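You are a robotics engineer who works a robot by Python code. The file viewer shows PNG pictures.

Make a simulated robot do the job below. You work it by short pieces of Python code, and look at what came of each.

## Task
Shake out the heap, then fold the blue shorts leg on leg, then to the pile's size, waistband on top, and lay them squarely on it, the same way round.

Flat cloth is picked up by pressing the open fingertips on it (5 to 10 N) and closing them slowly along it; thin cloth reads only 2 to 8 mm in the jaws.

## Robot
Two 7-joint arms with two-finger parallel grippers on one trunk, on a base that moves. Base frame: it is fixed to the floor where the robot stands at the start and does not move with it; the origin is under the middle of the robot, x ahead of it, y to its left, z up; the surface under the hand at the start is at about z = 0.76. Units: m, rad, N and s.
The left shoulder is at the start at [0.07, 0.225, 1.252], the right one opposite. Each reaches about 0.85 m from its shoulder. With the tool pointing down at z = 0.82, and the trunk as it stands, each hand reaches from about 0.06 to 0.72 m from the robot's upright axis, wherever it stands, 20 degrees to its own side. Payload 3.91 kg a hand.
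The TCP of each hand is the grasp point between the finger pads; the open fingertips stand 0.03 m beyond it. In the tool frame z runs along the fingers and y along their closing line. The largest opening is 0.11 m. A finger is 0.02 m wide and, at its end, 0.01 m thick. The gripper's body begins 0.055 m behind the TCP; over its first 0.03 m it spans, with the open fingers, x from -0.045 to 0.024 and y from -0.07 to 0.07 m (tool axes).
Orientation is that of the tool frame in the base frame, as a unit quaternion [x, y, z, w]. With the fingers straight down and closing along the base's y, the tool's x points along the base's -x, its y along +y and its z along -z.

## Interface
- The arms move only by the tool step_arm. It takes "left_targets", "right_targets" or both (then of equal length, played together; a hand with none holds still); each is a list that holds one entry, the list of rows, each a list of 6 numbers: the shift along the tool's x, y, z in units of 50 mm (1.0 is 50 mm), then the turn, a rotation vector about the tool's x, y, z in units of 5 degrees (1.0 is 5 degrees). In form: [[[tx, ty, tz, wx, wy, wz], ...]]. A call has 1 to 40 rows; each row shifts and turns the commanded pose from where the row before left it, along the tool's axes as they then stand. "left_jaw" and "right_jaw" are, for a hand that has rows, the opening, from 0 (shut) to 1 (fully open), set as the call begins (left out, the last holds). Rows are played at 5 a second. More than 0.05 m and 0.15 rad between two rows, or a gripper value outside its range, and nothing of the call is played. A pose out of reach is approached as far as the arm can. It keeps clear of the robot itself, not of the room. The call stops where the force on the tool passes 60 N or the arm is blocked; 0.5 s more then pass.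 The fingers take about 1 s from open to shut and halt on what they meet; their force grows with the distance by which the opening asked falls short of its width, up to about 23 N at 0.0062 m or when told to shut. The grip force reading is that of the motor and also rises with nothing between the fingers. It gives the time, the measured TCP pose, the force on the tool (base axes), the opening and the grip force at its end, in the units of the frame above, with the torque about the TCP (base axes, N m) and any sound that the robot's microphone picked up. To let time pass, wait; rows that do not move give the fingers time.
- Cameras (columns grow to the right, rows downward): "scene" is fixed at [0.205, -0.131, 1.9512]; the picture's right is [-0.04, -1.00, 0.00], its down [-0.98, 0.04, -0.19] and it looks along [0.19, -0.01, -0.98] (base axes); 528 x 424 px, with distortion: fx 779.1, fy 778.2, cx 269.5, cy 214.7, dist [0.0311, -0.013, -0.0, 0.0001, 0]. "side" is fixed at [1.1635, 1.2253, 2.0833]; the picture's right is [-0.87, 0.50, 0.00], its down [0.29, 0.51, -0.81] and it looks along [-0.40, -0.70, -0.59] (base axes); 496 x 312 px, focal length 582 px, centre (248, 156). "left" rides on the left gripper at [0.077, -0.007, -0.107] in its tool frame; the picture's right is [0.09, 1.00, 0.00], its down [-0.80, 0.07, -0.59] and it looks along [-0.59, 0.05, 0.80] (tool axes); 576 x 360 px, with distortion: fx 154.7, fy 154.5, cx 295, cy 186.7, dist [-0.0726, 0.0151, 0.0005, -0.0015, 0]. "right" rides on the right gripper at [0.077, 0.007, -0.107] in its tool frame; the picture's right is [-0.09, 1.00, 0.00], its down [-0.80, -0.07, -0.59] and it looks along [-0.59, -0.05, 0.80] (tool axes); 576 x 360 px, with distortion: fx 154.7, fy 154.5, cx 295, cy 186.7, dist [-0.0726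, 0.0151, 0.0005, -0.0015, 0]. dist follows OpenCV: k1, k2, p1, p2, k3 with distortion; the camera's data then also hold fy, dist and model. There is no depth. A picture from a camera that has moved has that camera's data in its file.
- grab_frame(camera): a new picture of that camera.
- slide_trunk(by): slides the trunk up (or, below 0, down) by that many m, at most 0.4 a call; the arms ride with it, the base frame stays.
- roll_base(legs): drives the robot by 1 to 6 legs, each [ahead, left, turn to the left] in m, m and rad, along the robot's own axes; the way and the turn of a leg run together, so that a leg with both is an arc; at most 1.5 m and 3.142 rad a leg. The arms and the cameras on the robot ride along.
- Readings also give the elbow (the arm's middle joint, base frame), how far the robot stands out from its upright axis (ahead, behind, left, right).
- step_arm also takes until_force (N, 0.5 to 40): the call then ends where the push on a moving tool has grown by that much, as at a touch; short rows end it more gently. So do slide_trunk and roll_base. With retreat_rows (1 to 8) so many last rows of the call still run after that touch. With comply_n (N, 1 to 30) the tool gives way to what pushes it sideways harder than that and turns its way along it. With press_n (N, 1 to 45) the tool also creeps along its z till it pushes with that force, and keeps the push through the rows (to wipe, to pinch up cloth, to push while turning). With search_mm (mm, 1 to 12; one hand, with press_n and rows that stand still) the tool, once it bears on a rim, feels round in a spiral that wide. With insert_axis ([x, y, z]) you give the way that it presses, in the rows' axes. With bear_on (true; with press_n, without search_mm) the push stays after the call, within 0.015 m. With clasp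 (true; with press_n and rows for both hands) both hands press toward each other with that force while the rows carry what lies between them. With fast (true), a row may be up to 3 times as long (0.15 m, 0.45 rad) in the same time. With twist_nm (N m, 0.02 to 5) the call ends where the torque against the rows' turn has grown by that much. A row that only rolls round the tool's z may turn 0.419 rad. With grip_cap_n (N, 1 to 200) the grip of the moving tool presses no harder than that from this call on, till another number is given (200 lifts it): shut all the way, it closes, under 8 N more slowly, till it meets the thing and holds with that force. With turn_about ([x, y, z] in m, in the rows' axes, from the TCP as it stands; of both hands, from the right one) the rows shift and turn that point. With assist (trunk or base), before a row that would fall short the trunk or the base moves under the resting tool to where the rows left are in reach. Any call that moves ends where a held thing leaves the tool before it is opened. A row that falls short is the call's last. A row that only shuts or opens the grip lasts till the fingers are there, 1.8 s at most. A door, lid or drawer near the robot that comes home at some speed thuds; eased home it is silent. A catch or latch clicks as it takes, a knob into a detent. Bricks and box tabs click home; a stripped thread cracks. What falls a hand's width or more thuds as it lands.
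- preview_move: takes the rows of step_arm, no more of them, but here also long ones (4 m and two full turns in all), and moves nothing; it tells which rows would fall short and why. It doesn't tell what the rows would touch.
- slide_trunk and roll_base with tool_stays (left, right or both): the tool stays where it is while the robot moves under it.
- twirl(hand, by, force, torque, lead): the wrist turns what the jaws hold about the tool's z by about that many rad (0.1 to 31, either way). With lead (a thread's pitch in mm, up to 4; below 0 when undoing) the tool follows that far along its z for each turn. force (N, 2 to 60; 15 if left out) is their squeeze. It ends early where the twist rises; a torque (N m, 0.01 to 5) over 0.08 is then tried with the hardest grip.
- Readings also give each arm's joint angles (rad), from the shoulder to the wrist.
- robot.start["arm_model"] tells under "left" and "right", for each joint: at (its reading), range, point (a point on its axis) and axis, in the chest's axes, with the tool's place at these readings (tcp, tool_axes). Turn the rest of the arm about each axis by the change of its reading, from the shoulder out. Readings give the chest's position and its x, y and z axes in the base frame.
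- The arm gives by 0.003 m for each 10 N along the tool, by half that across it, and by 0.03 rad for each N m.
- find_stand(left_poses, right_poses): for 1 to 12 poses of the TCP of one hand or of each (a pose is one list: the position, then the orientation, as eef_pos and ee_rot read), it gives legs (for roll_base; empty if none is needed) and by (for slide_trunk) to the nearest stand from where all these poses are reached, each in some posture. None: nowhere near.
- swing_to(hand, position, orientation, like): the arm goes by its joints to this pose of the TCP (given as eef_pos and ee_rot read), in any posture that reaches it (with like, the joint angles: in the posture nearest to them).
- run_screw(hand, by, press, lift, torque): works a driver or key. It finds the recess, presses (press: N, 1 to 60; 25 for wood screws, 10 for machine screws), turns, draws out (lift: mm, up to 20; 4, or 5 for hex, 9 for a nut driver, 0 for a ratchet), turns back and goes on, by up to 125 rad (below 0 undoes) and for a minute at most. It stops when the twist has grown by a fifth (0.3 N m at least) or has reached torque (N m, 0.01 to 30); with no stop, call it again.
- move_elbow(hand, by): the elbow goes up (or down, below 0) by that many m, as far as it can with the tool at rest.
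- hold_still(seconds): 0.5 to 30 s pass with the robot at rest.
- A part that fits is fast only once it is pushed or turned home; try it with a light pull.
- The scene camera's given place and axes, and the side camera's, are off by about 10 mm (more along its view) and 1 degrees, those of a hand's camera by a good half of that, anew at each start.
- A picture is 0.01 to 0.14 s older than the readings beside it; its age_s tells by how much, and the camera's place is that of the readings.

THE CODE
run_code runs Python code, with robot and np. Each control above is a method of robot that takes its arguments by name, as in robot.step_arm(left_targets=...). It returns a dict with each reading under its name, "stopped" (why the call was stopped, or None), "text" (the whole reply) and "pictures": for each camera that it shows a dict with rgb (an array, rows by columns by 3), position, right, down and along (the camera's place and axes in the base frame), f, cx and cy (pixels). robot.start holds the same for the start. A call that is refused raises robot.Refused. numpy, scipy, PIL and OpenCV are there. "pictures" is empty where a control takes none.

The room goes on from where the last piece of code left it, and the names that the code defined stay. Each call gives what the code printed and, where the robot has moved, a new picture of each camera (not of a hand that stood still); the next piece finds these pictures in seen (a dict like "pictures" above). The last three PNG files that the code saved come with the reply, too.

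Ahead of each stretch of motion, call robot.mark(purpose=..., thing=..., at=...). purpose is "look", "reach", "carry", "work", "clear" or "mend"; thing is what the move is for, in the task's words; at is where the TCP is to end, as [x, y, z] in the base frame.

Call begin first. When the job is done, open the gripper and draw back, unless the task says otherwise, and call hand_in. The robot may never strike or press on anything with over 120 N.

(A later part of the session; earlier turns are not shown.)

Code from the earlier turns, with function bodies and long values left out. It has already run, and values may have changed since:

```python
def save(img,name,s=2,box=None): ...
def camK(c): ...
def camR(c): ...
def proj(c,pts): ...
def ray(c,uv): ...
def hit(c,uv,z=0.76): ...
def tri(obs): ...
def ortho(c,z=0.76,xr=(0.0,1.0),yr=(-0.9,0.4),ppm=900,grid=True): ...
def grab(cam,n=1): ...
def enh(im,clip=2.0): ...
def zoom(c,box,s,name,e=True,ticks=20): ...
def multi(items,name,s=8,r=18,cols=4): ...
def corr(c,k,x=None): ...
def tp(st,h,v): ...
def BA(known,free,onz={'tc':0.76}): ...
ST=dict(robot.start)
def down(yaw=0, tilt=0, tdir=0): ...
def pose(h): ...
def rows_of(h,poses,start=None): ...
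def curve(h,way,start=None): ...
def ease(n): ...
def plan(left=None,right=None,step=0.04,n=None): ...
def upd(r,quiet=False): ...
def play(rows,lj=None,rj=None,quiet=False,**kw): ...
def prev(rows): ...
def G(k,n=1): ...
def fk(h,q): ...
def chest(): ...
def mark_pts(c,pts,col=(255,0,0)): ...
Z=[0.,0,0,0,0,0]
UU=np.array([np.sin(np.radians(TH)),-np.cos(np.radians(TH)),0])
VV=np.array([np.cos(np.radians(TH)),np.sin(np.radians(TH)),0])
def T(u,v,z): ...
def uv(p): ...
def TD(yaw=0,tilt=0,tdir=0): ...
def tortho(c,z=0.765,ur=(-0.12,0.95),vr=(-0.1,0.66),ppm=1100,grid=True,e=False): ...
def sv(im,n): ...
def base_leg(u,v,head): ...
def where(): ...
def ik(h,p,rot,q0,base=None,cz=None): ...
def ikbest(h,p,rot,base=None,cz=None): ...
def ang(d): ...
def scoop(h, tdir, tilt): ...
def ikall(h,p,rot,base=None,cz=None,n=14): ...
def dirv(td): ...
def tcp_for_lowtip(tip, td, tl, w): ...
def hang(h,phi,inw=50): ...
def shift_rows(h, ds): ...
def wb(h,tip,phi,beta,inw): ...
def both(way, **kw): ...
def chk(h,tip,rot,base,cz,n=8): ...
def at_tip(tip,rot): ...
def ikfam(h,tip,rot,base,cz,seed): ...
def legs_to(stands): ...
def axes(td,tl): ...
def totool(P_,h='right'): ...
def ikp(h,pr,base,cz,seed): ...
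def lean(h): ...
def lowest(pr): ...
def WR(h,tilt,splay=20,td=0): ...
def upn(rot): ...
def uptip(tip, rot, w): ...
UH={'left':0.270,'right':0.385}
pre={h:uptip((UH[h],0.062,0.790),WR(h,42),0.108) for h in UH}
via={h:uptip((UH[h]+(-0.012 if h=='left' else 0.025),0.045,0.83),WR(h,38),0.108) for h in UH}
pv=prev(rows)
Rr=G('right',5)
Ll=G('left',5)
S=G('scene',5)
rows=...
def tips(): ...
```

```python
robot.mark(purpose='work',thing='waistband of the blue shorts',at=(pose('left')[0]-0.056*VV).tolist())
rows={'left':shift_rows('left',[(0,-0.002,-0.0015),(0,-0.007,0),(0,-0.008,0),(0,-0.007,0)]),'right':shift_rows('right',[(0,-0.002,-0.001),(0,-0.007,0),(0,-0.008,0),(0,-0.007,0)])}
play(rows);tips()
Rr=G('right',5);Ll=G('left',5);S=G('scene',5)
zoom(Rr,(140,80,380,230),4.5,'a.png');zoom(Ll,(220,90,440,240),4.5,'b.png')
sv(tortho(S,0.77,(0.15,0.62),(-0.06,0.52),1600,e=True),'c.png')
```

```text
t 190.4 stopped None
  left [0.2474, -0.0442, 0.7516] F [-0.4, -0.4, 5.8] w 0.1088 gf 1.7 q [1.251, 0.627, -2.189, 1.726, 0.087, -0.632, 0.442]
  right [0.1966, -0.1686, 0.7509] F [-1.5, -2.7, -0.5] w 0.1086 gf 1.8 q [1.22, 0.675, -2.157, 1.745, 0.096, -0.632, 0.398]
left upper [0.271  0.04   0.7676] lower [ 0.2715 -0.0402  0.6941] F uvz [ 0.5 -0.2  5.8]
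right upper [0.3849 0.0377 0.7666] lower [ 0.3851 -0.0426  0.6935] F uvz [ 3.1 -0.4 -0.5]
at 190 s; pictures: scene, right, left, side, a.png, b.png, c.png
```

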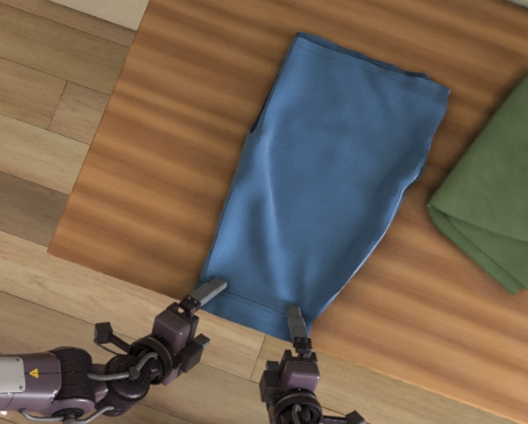

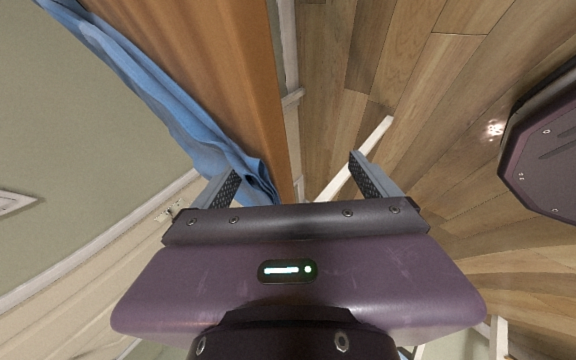

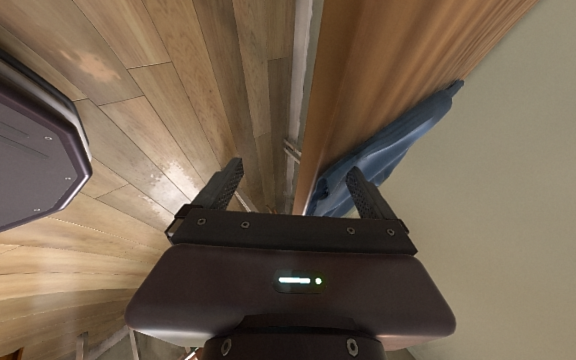

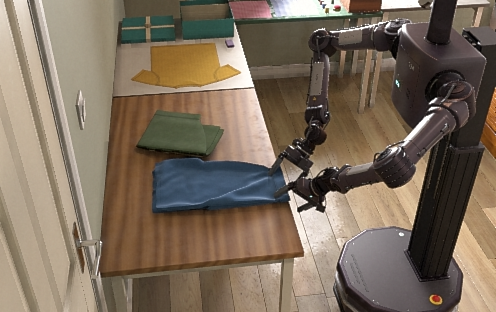

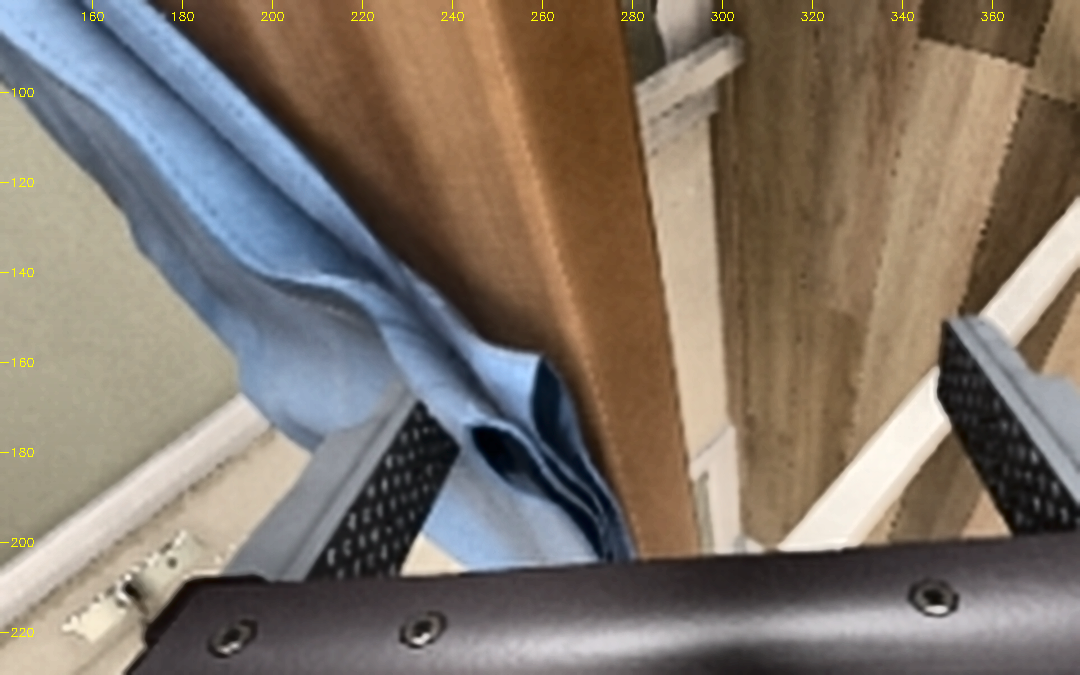

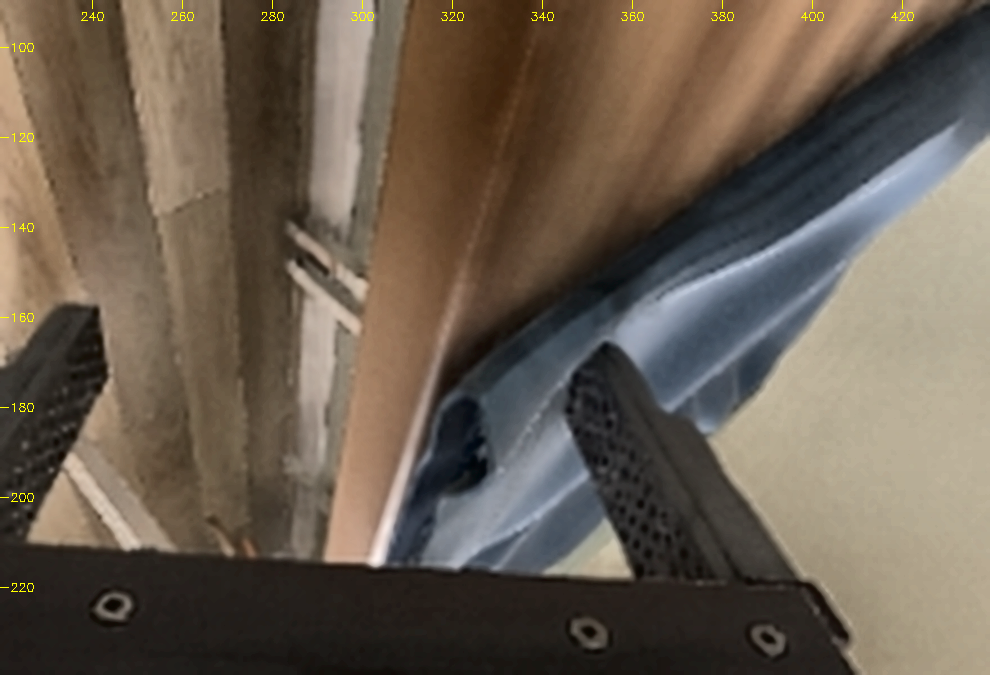

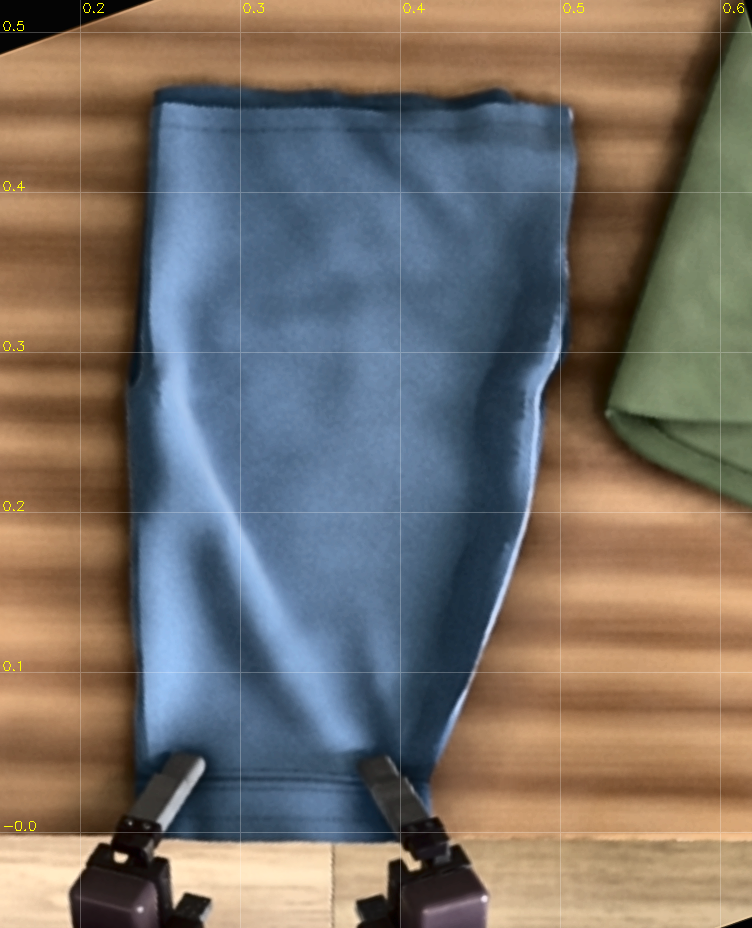

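```python
rows={'left':shift_rows('left',[(0,-0.007,0),(0,-0.010,0),(0,-0.010,0),(0,-0.008,0)]),'right':shift_rows('right',[(0,-0.007,0),(0,-0.009,0),(0,-0.009,0),(0,-0.008,0)])}
play(rows);tips()
Rr=G('right',5);Ll=G('left',5);S=G('scene',5)
zoom(Rr,(140,80,380,230),4.5,'a.png');zoom(Ll,(220,90,440,240),4.5,'b.png')
sv(tortho(S,0.77,(0.15,0.62),(-0.08,0.50),1600,e=True),'c.png')
```

```text
t 191.6 stopped None
  left [0.2145, -0.0311, 0.7517] F [0.5, -1.1, 6.6] w 0.1088 gf 1.5 q [1.201, 0.682, -2.183, 1.826, 0.157, -0.7, 0.344]
  right [0.1661, -0.1567, 0.7512] F [-1.2, -2.4, -1.1] w 0.1085 gf 1.5 q [1.204, 0.71, -2.194, 1.836, 0.173, -0.696, 0.337]
left upper [0.2707 0.0046 0.7676] lower [ 0.2712 -0.0757  0.6942] F uvz [0.8 0.9 6.6]
right upper [0.3851 0.005  0.7669] lower [ 0.385  -0.0752  0.6938] F uvz [ 2.7 -0.2 -1.1]
at 192 s; pictures: scene, right, left, side, a.png, b.png, c.png
```

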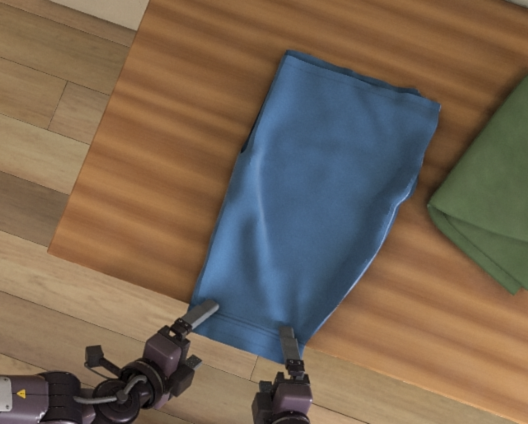

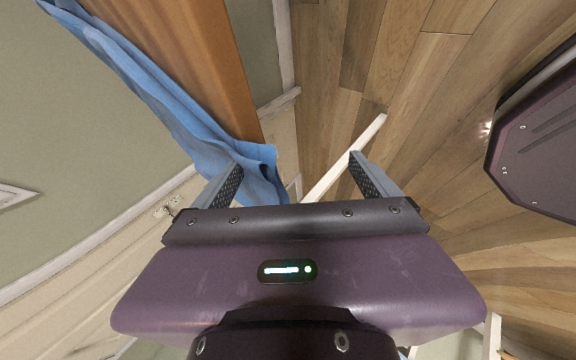

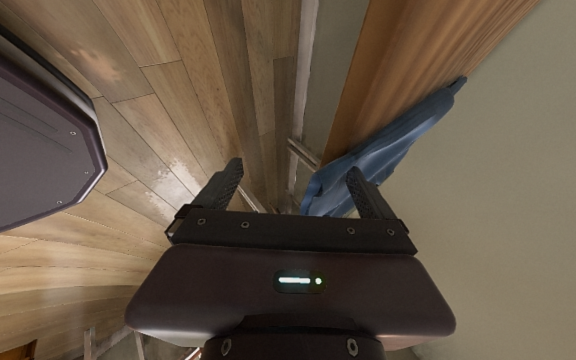

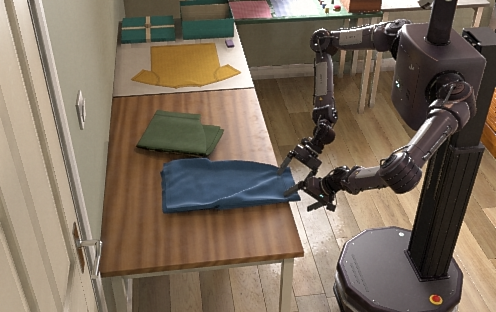

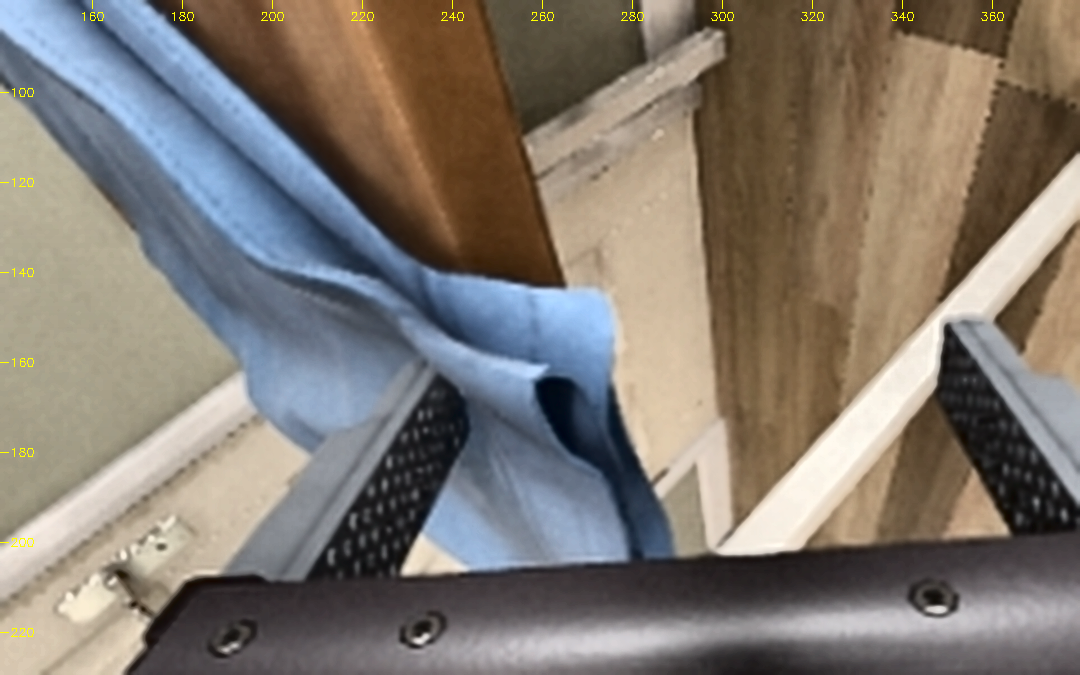

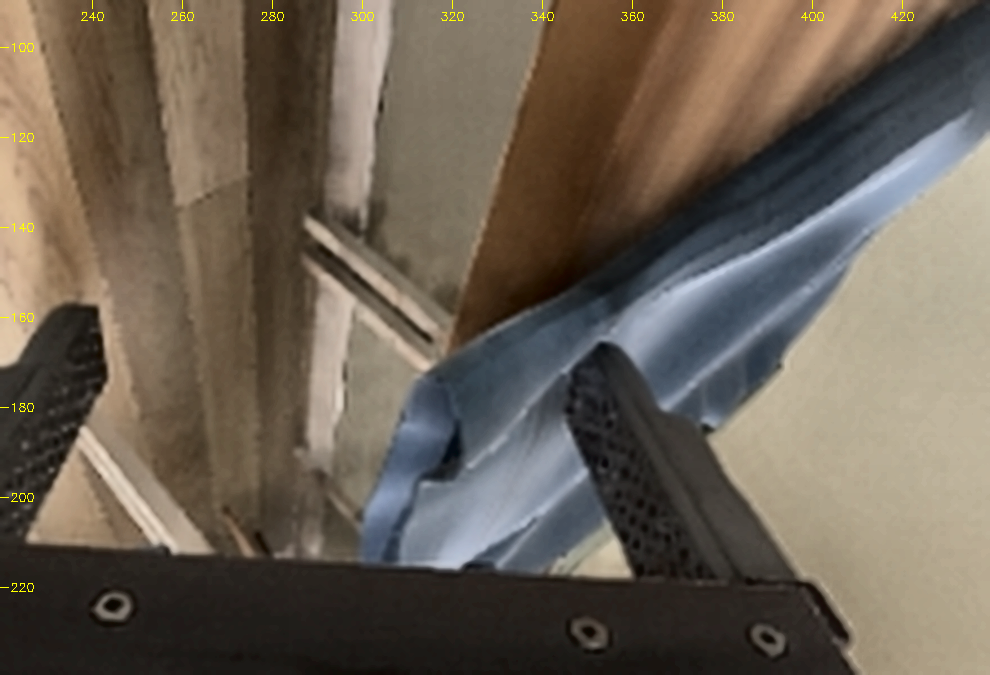

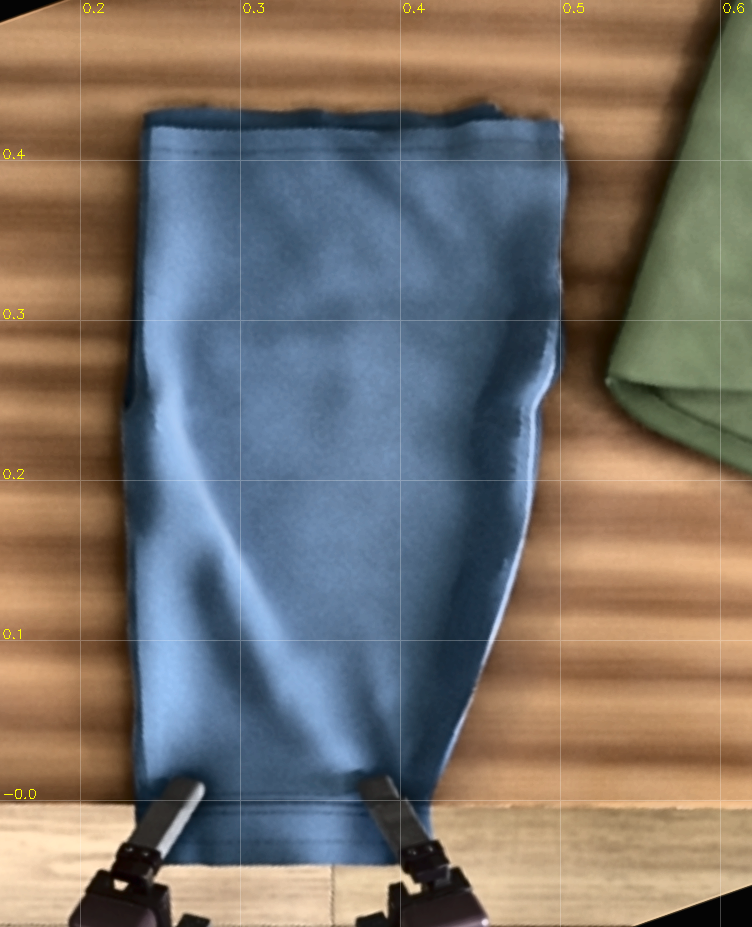

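```python
def hit_u(c,px,u):
    d=np.array(ray(c,[px])).reshape(-1,3)[0];o=np.array(c['position'])
    t=(u-uv(o)[0])/(d@UU);return uv(o+t*d)
for px,us in[((274,144),(0.415,0.425)),((275,165),(0.41,0.42)),((288,200),(0.34,0.36,0.385)),((259,162),(0.415,)),((232,139),(0.42,))]:
    print('R',px,[hit_u(Rr,px,u).round(4).tolist() for u in us])
for px,us in[((313,174),(0.236,0.245)),((301,205),(0.27,0.29)),((311,197),(0.27,0.25))]:
    print('L',px,[hit_u(Ll,px,u).round(4).tolist() for u in us])
# table edge seen by the hand cameras
print([uv(p).round(4).tolist() for p in np.array(hit(Rr,[(220,82),(232,120)],0.76)).reshape(-1,3)],[uv(p).round(4).tolist() for p in np.array(hit(Ll,[(372,92),(355,135)],0.76)).reshape(-1,3)])
```

```text
R (274, 144) [[0.415, -0.0288, 0.7426], [0.425, -0.0385, 0.7496]]
R (275, 165) [[0.41, -0.0426, 0.7566], [0.42, -0.0502, 0.7617]]
R (288, 200) [[0.34, -0.0409, 0.7511], [0.36, -0.0499, 0.7577], [0.385, -0.0611, 0.7658]]
R (259, 162) [[0.415, -0.0338, 0.7645]]
R (232, 139) [[0.42, 0.002, 0.7628]]
L (313, 174) [[0.236, -0.0507, 0.7649], [0.245, -0.0444, 0.7608]]
L (301, 205) [[0.27, -0.0601, 0.768], [0.29, -0.0516, 0.7619]]
L (311, 197) [[0.27, -0.0474, 0.7676], [0.25, -0.058, 0.7737]]
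[[0.4685, -0.0156, 0.76], [0.4409, -0.0087, 0.76]] [[0.1906, -0.0011, 0.76], [0.2283, 0.0043, 0.76]]
at 192 s; pictures: none, as the robot has not moved
```

```python
cl={h:at_tip((UH[h],-0.011,0.762),WR(h,55)) for h in UH}
robot.mark(purpose='reach',thing='waistband of the blue shorts',at=cl['left'][0].tolist())
v1={h:uptip((UH[h],0.007,0.780),WR(h,47),0.108) for h in UH}
rows=plan(left=[v1['left'],cl['left']],right=[v1['right'],cl['right']],n=4)
pv=prev(rows)
if 'every row' in pv['text']:
    play(rows,lj=0.75,rj=0.75,quiet=True);tips()
    play({'left':[Z],'right':[Z]},lj=0,rj=0);tips()
Rr=G('right',5);Ll=G('left',5);S=G('scene',5)
zoom(Rr,(170,80,380,230),4.5,'a.png');zoom(Ll,(220,90,440,240),4.5,'b.png')
sv(tortho(S,0.77,(0.15,0.62),(-0.08,0.50),1600,e=True),'c.png')
```

```text
every row is in reach
left upper [0.2701 0.0117 0.7947] lower [ 0.2698 -0.0363  0.7274] F uvz [-0.8 -0.4  3.4]
right upper [0.3849 0.013  0.7946] lower [ 0.3851 -0.0348  0.7273] F uvz [ 2.8 -2.9 -3.2]
t 195.3 stopped None
  left [0.234, -0.0378, 0.78] F [-0.5, 0.3, 8.6] w 0.0129 gf 23.0 q [1.101, 0.702, -2.154, 1.81, 0.51, -0.714, -0.012]
  right [0.1861, -0.1639, 0.7817] F [-2.3, -2.2, 6.7] w 0.0069 gf 16.7 q [1.084, 0.73, -2.142, 1.822, 0.534, -0.716, -0.037]
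left upper [ 0.2702 -0.0072  0.7692] lower [ 0.2703 -0.0146  0.7586] F uvz [-0.1 -0.6  8.6]
right upper [ 0.3845 -0.0077  0.7686] lower [ 0.3844 -0.0116  0.7629] F uvz [ 2.9 -1.3  6.7]
at 195 s; pictures: scene, right, left, side, a.png, b.png, c.png
```

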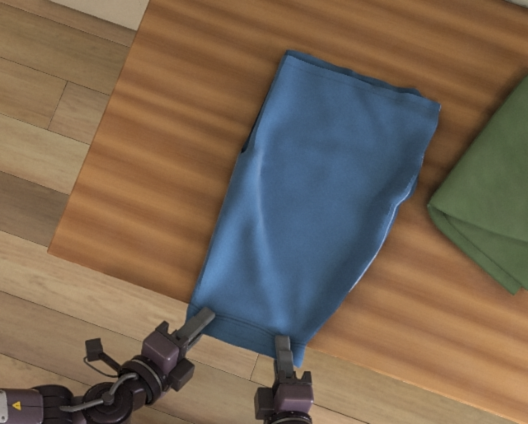

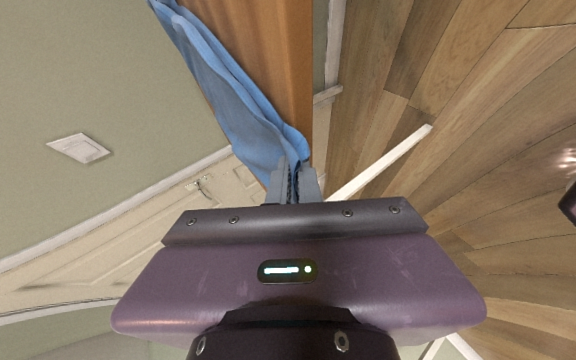

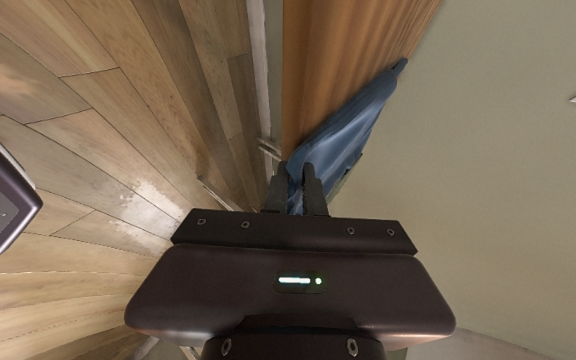

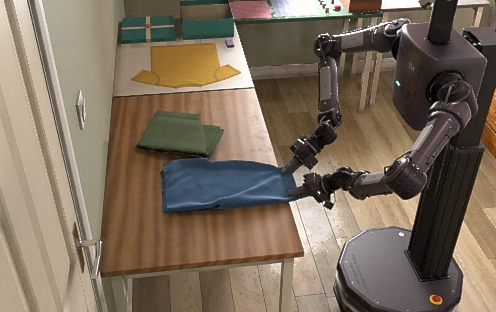

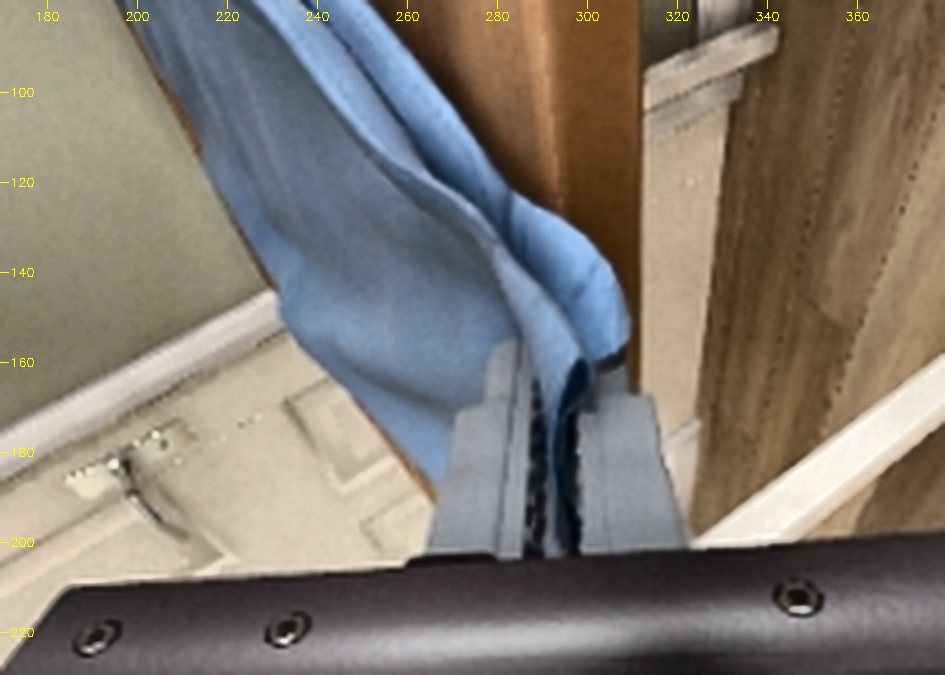

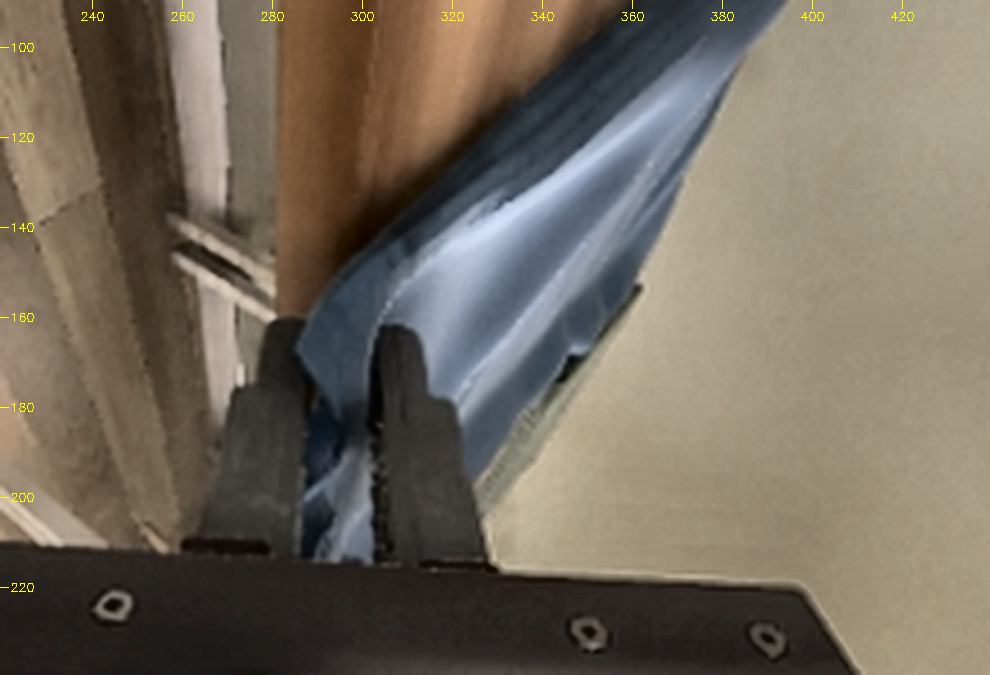

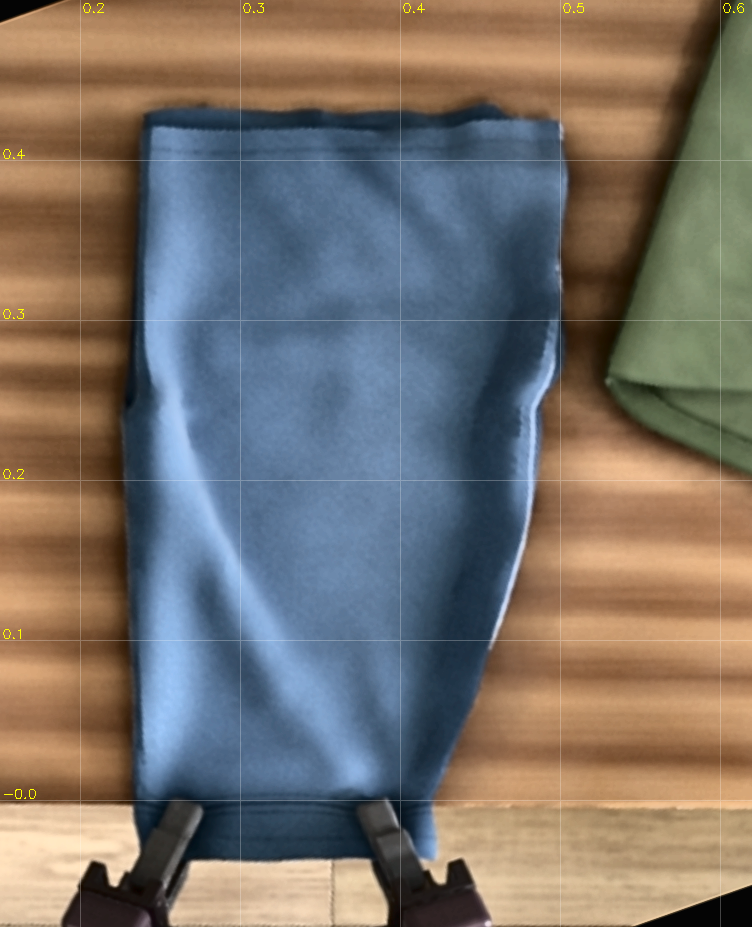

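```python
def both(way,**k):   # way: list of (v,z,tilt)
    return plan(left=[at_tip((UH['left'],v,z),WR('left',t)) for v,z,t in way],right=[at_tip((UH['right'],v,z),WR('right',t)) for v,z,t in way],**k)
way=[(-0.022,0.782,53),(-0.085,0.86,38),(-0.135,0.972,22)]
robot.mark(purpose='work',thing='blue shorts, crosswise fold',at=at_tip((UH['left'],-0.135,0.972),WR('left',22))[0].tolist())
rows=both(way,step=0.022)
pv=prev(rows)
if 'every row' in pv['text']:
    play(rows);tips()
Rr=G('right',3);Ll=G('left',3);S=G('scene',5);D=G('side',5)
zoom(D,(170,110,350,240),5.5,'a.png')
sv(tortho(S,0.77,(0.12,0.62),(-0.14,0.36),1600,e=True),'c.png')
```

```text
every row is in reach
t 198.3 stopped None
  left [0.1296, 0.0019, 0.9962] F [-1.8, 0.1, -0.6] w 0.0062 gf 7.6 q [1.593, 0.846, -1.487, 2.421, -1.272, -0.274, 1.456]
  right [0.0818, -0.1231, 0.9951] F [-1.1, -2.1, -2.7] w 0.0062 gf 14.9 q [1.597, 0.885, -1.494, 2.435, -1.265, -0.265, 1.452]
left upper [ 0.2707 -0.1325  0.971 ] lower [ 0.2707 -0.1382  0.9687] F uvz [ 0.6 -1.7 -0.6]
right upper [ 0.3845 -0.1318  0.9698] lower [ 0.3846 -0.1376  0.9676] F uvz [ 2.4 -0.3 -2.7]
at 200 s; pictures: scene, right, left, side, a.png, c.png
```

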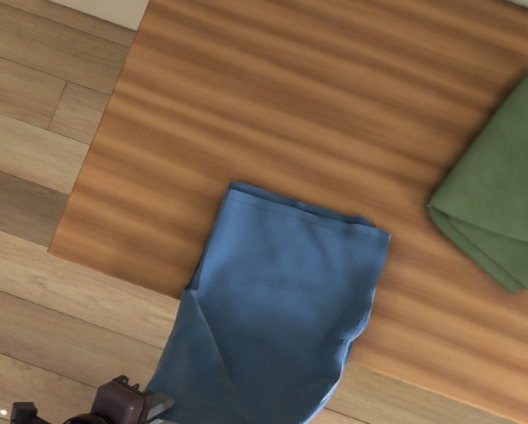

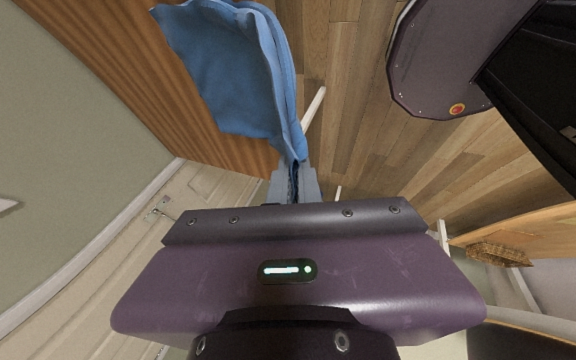

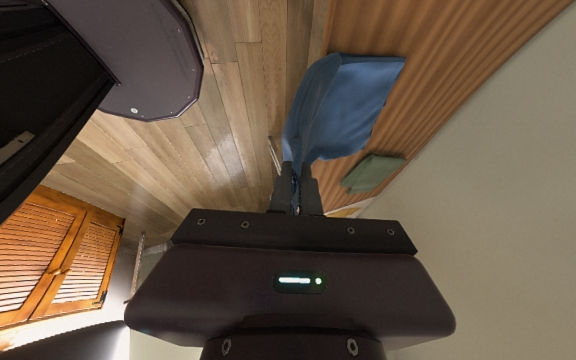

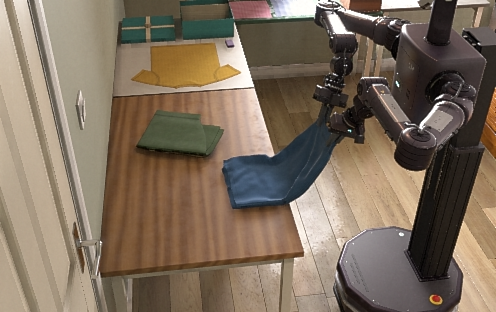

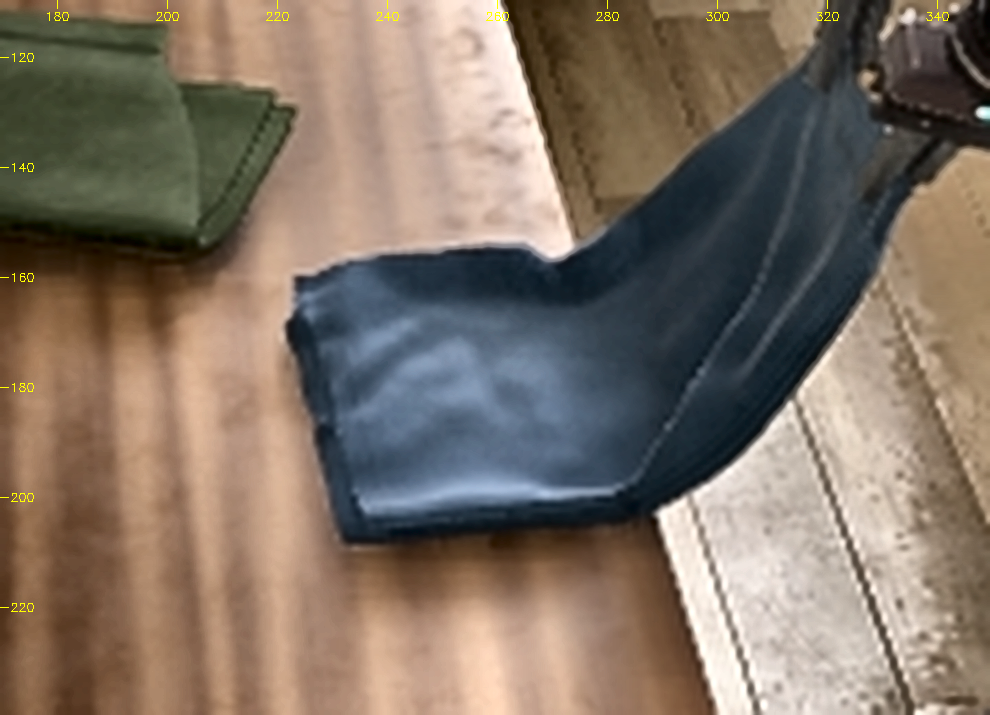

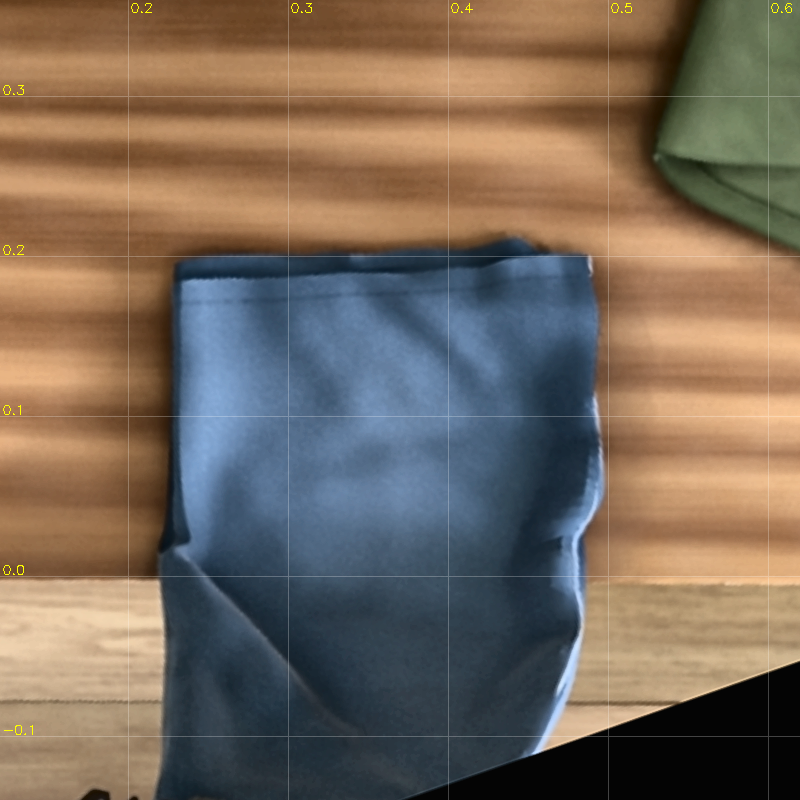

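```python
robot.mark(purpose='work',thing='blue shorts, crosswise fold',at=(pose('left')[0]-0.07*VV).tolist())
upd(robot.roll_base(legs=[[-0.07,0,0]]));where();tips()
Rr=G('right',3);Ll=G('left',3);S=G('scene',5);D=G('side',5)
zoom(D,(190,100,370,240),5.5,'a.png')
zoom(Rr,(120,0,380,230),4,'b.png')
sv(tortho(S,0.77,(0.12,0.62),(-0.14,0.36),1600,e=True),'c.png')
```

```text
t 201.8 stopped None
  left [0.0644, 0.0264, 0.9959] F [-0.4, 0.0, 0.1] w 0.0062 gf 8.1 q [1.592, 0.845, -1.489, 2.417, -1.271, -0.276, 1.452]
  right [0.0164, -0.0982, 0.9948] F [-1.2, -1.9, -3.3] w 0.0062 gf 14.8 q [1.595, 0.885, -1.494, 2.431, -1.264, -0.267, 1.449]
base uv [ 0.324 -0.593] head 0.4 chest z 1.2103 L [ 0.262 -0.215  0.996] R [ 0.395 -0.215  0.995]
left upper [ 0.2716 -0.202   0.9707] lower [ 0.2715 -0.2078  0.9684] F uvz [ 0.1 -0.4  0.1]
right upper [ 0.3851 -0.2018  0.9695] lower [ 0.3851 -0.2076  0.9673] F uvz [ 2.2 -0.4 -3.3]
at 211 s; pictures: scene, right, left, side, a.png, b.png, c.png
```

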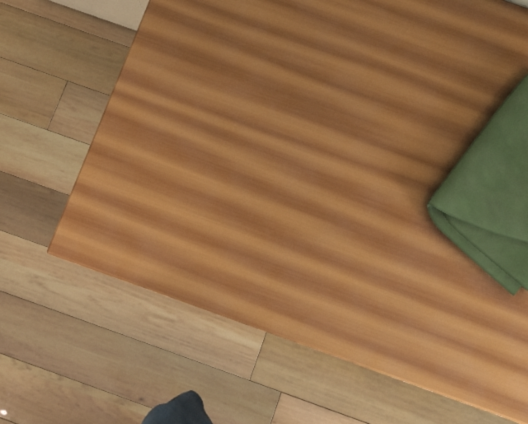

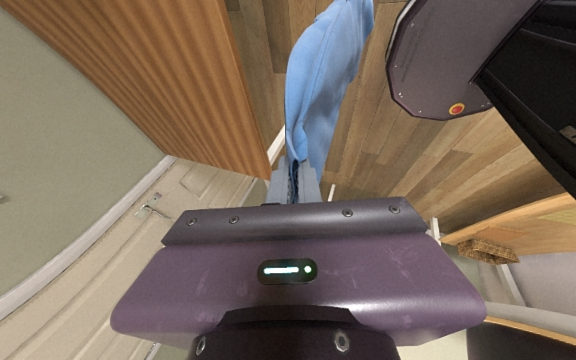

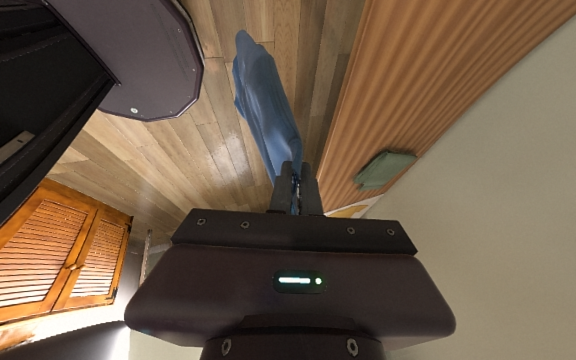

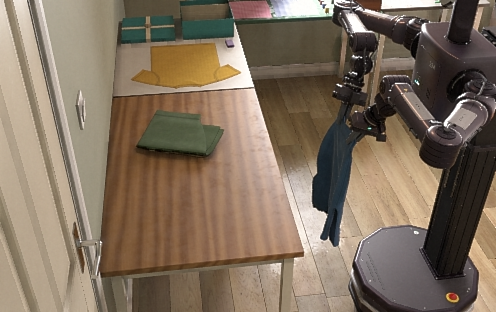

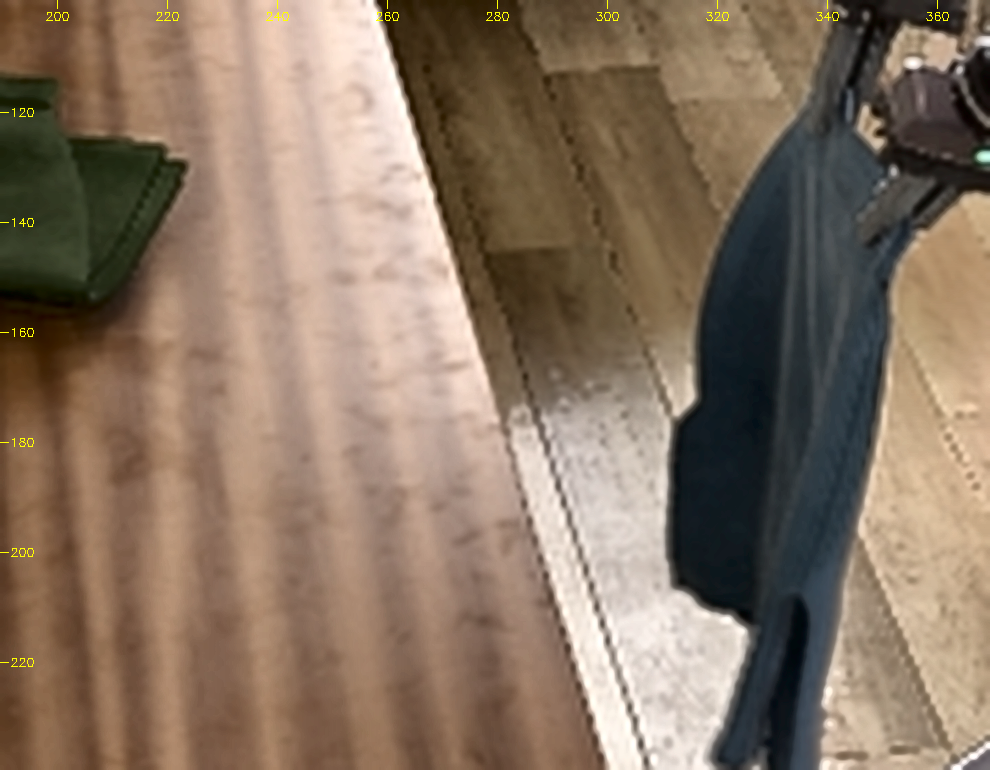

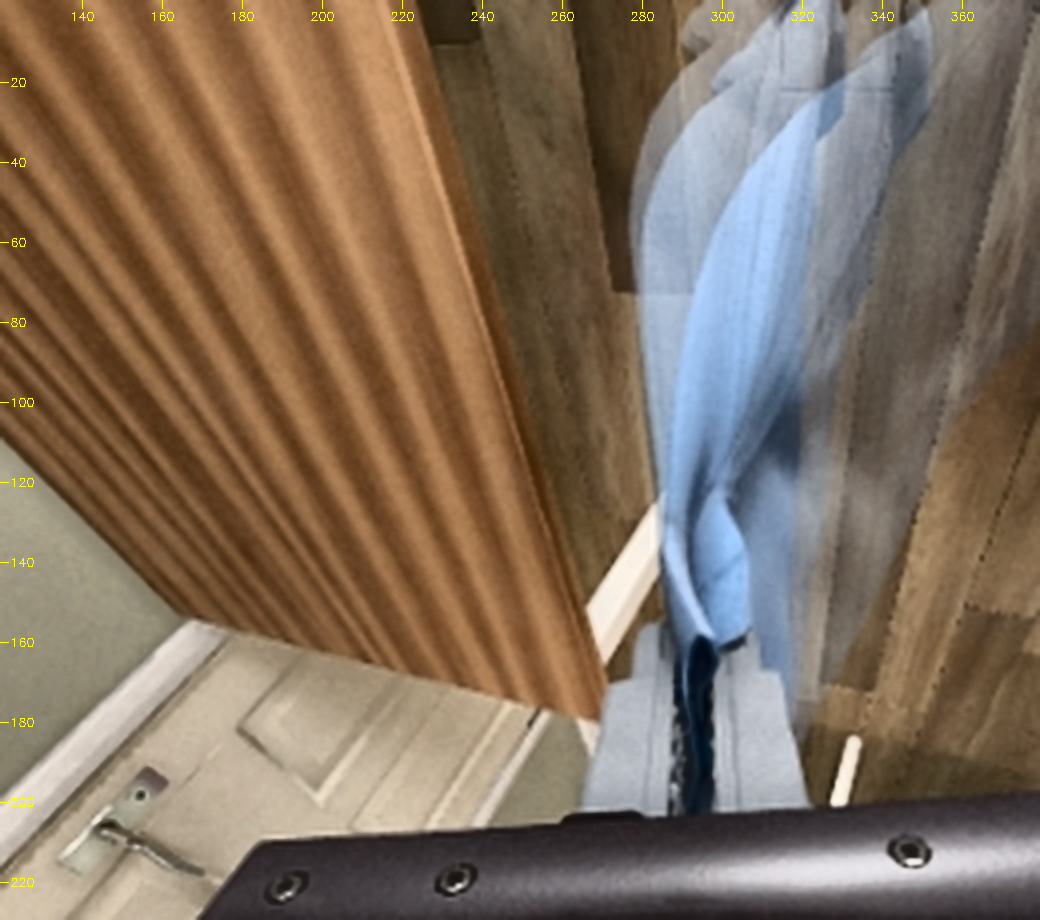

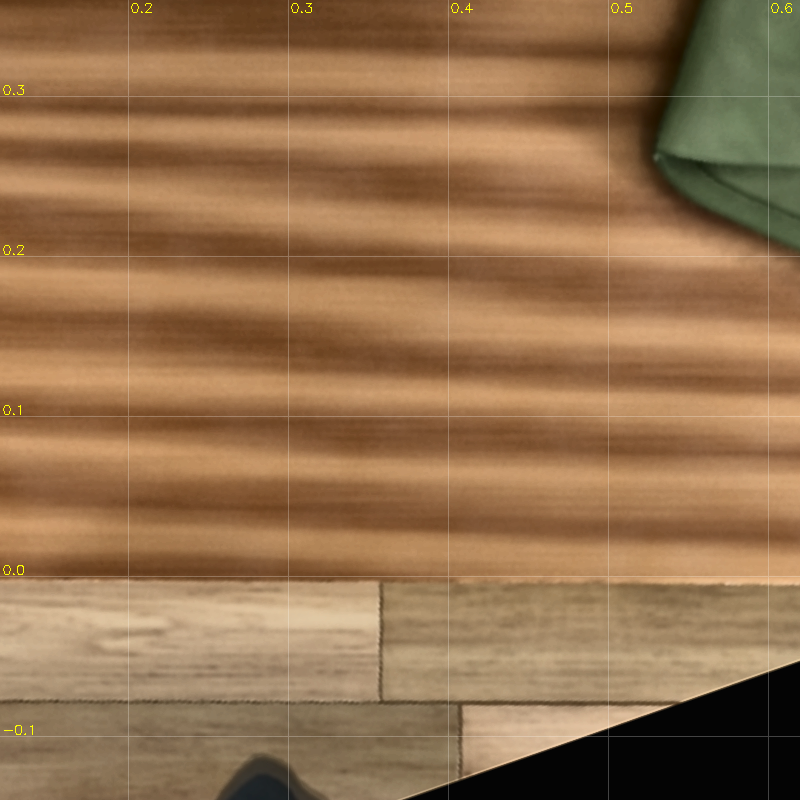

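```python
Rr=G('right',3);Ll=G('left',3);S=G('scene',3);D=G('side',5)
zoom(D,(280,95,380,255),5.5,'a.png')
zoom(Rr,(220,0,420,220),4,'b.png')
zoom(Ll,(190,10,350,220),4,'c.png')
tips()
```

```text
left upper [ 0.2716 -0.202   0.9707] lower [ 0.2715 -0.2078  0.9684] F uvz [ 0.1 -0.4  0.1]
right upper [ 0.3851 -0.2018  0.9695] lower [ 0.3851 -0.2076  0.9673] F uvz [ 2.2 -0.4 -3.3]
at 211 s; pictures: a.png, b.png, c.png
```

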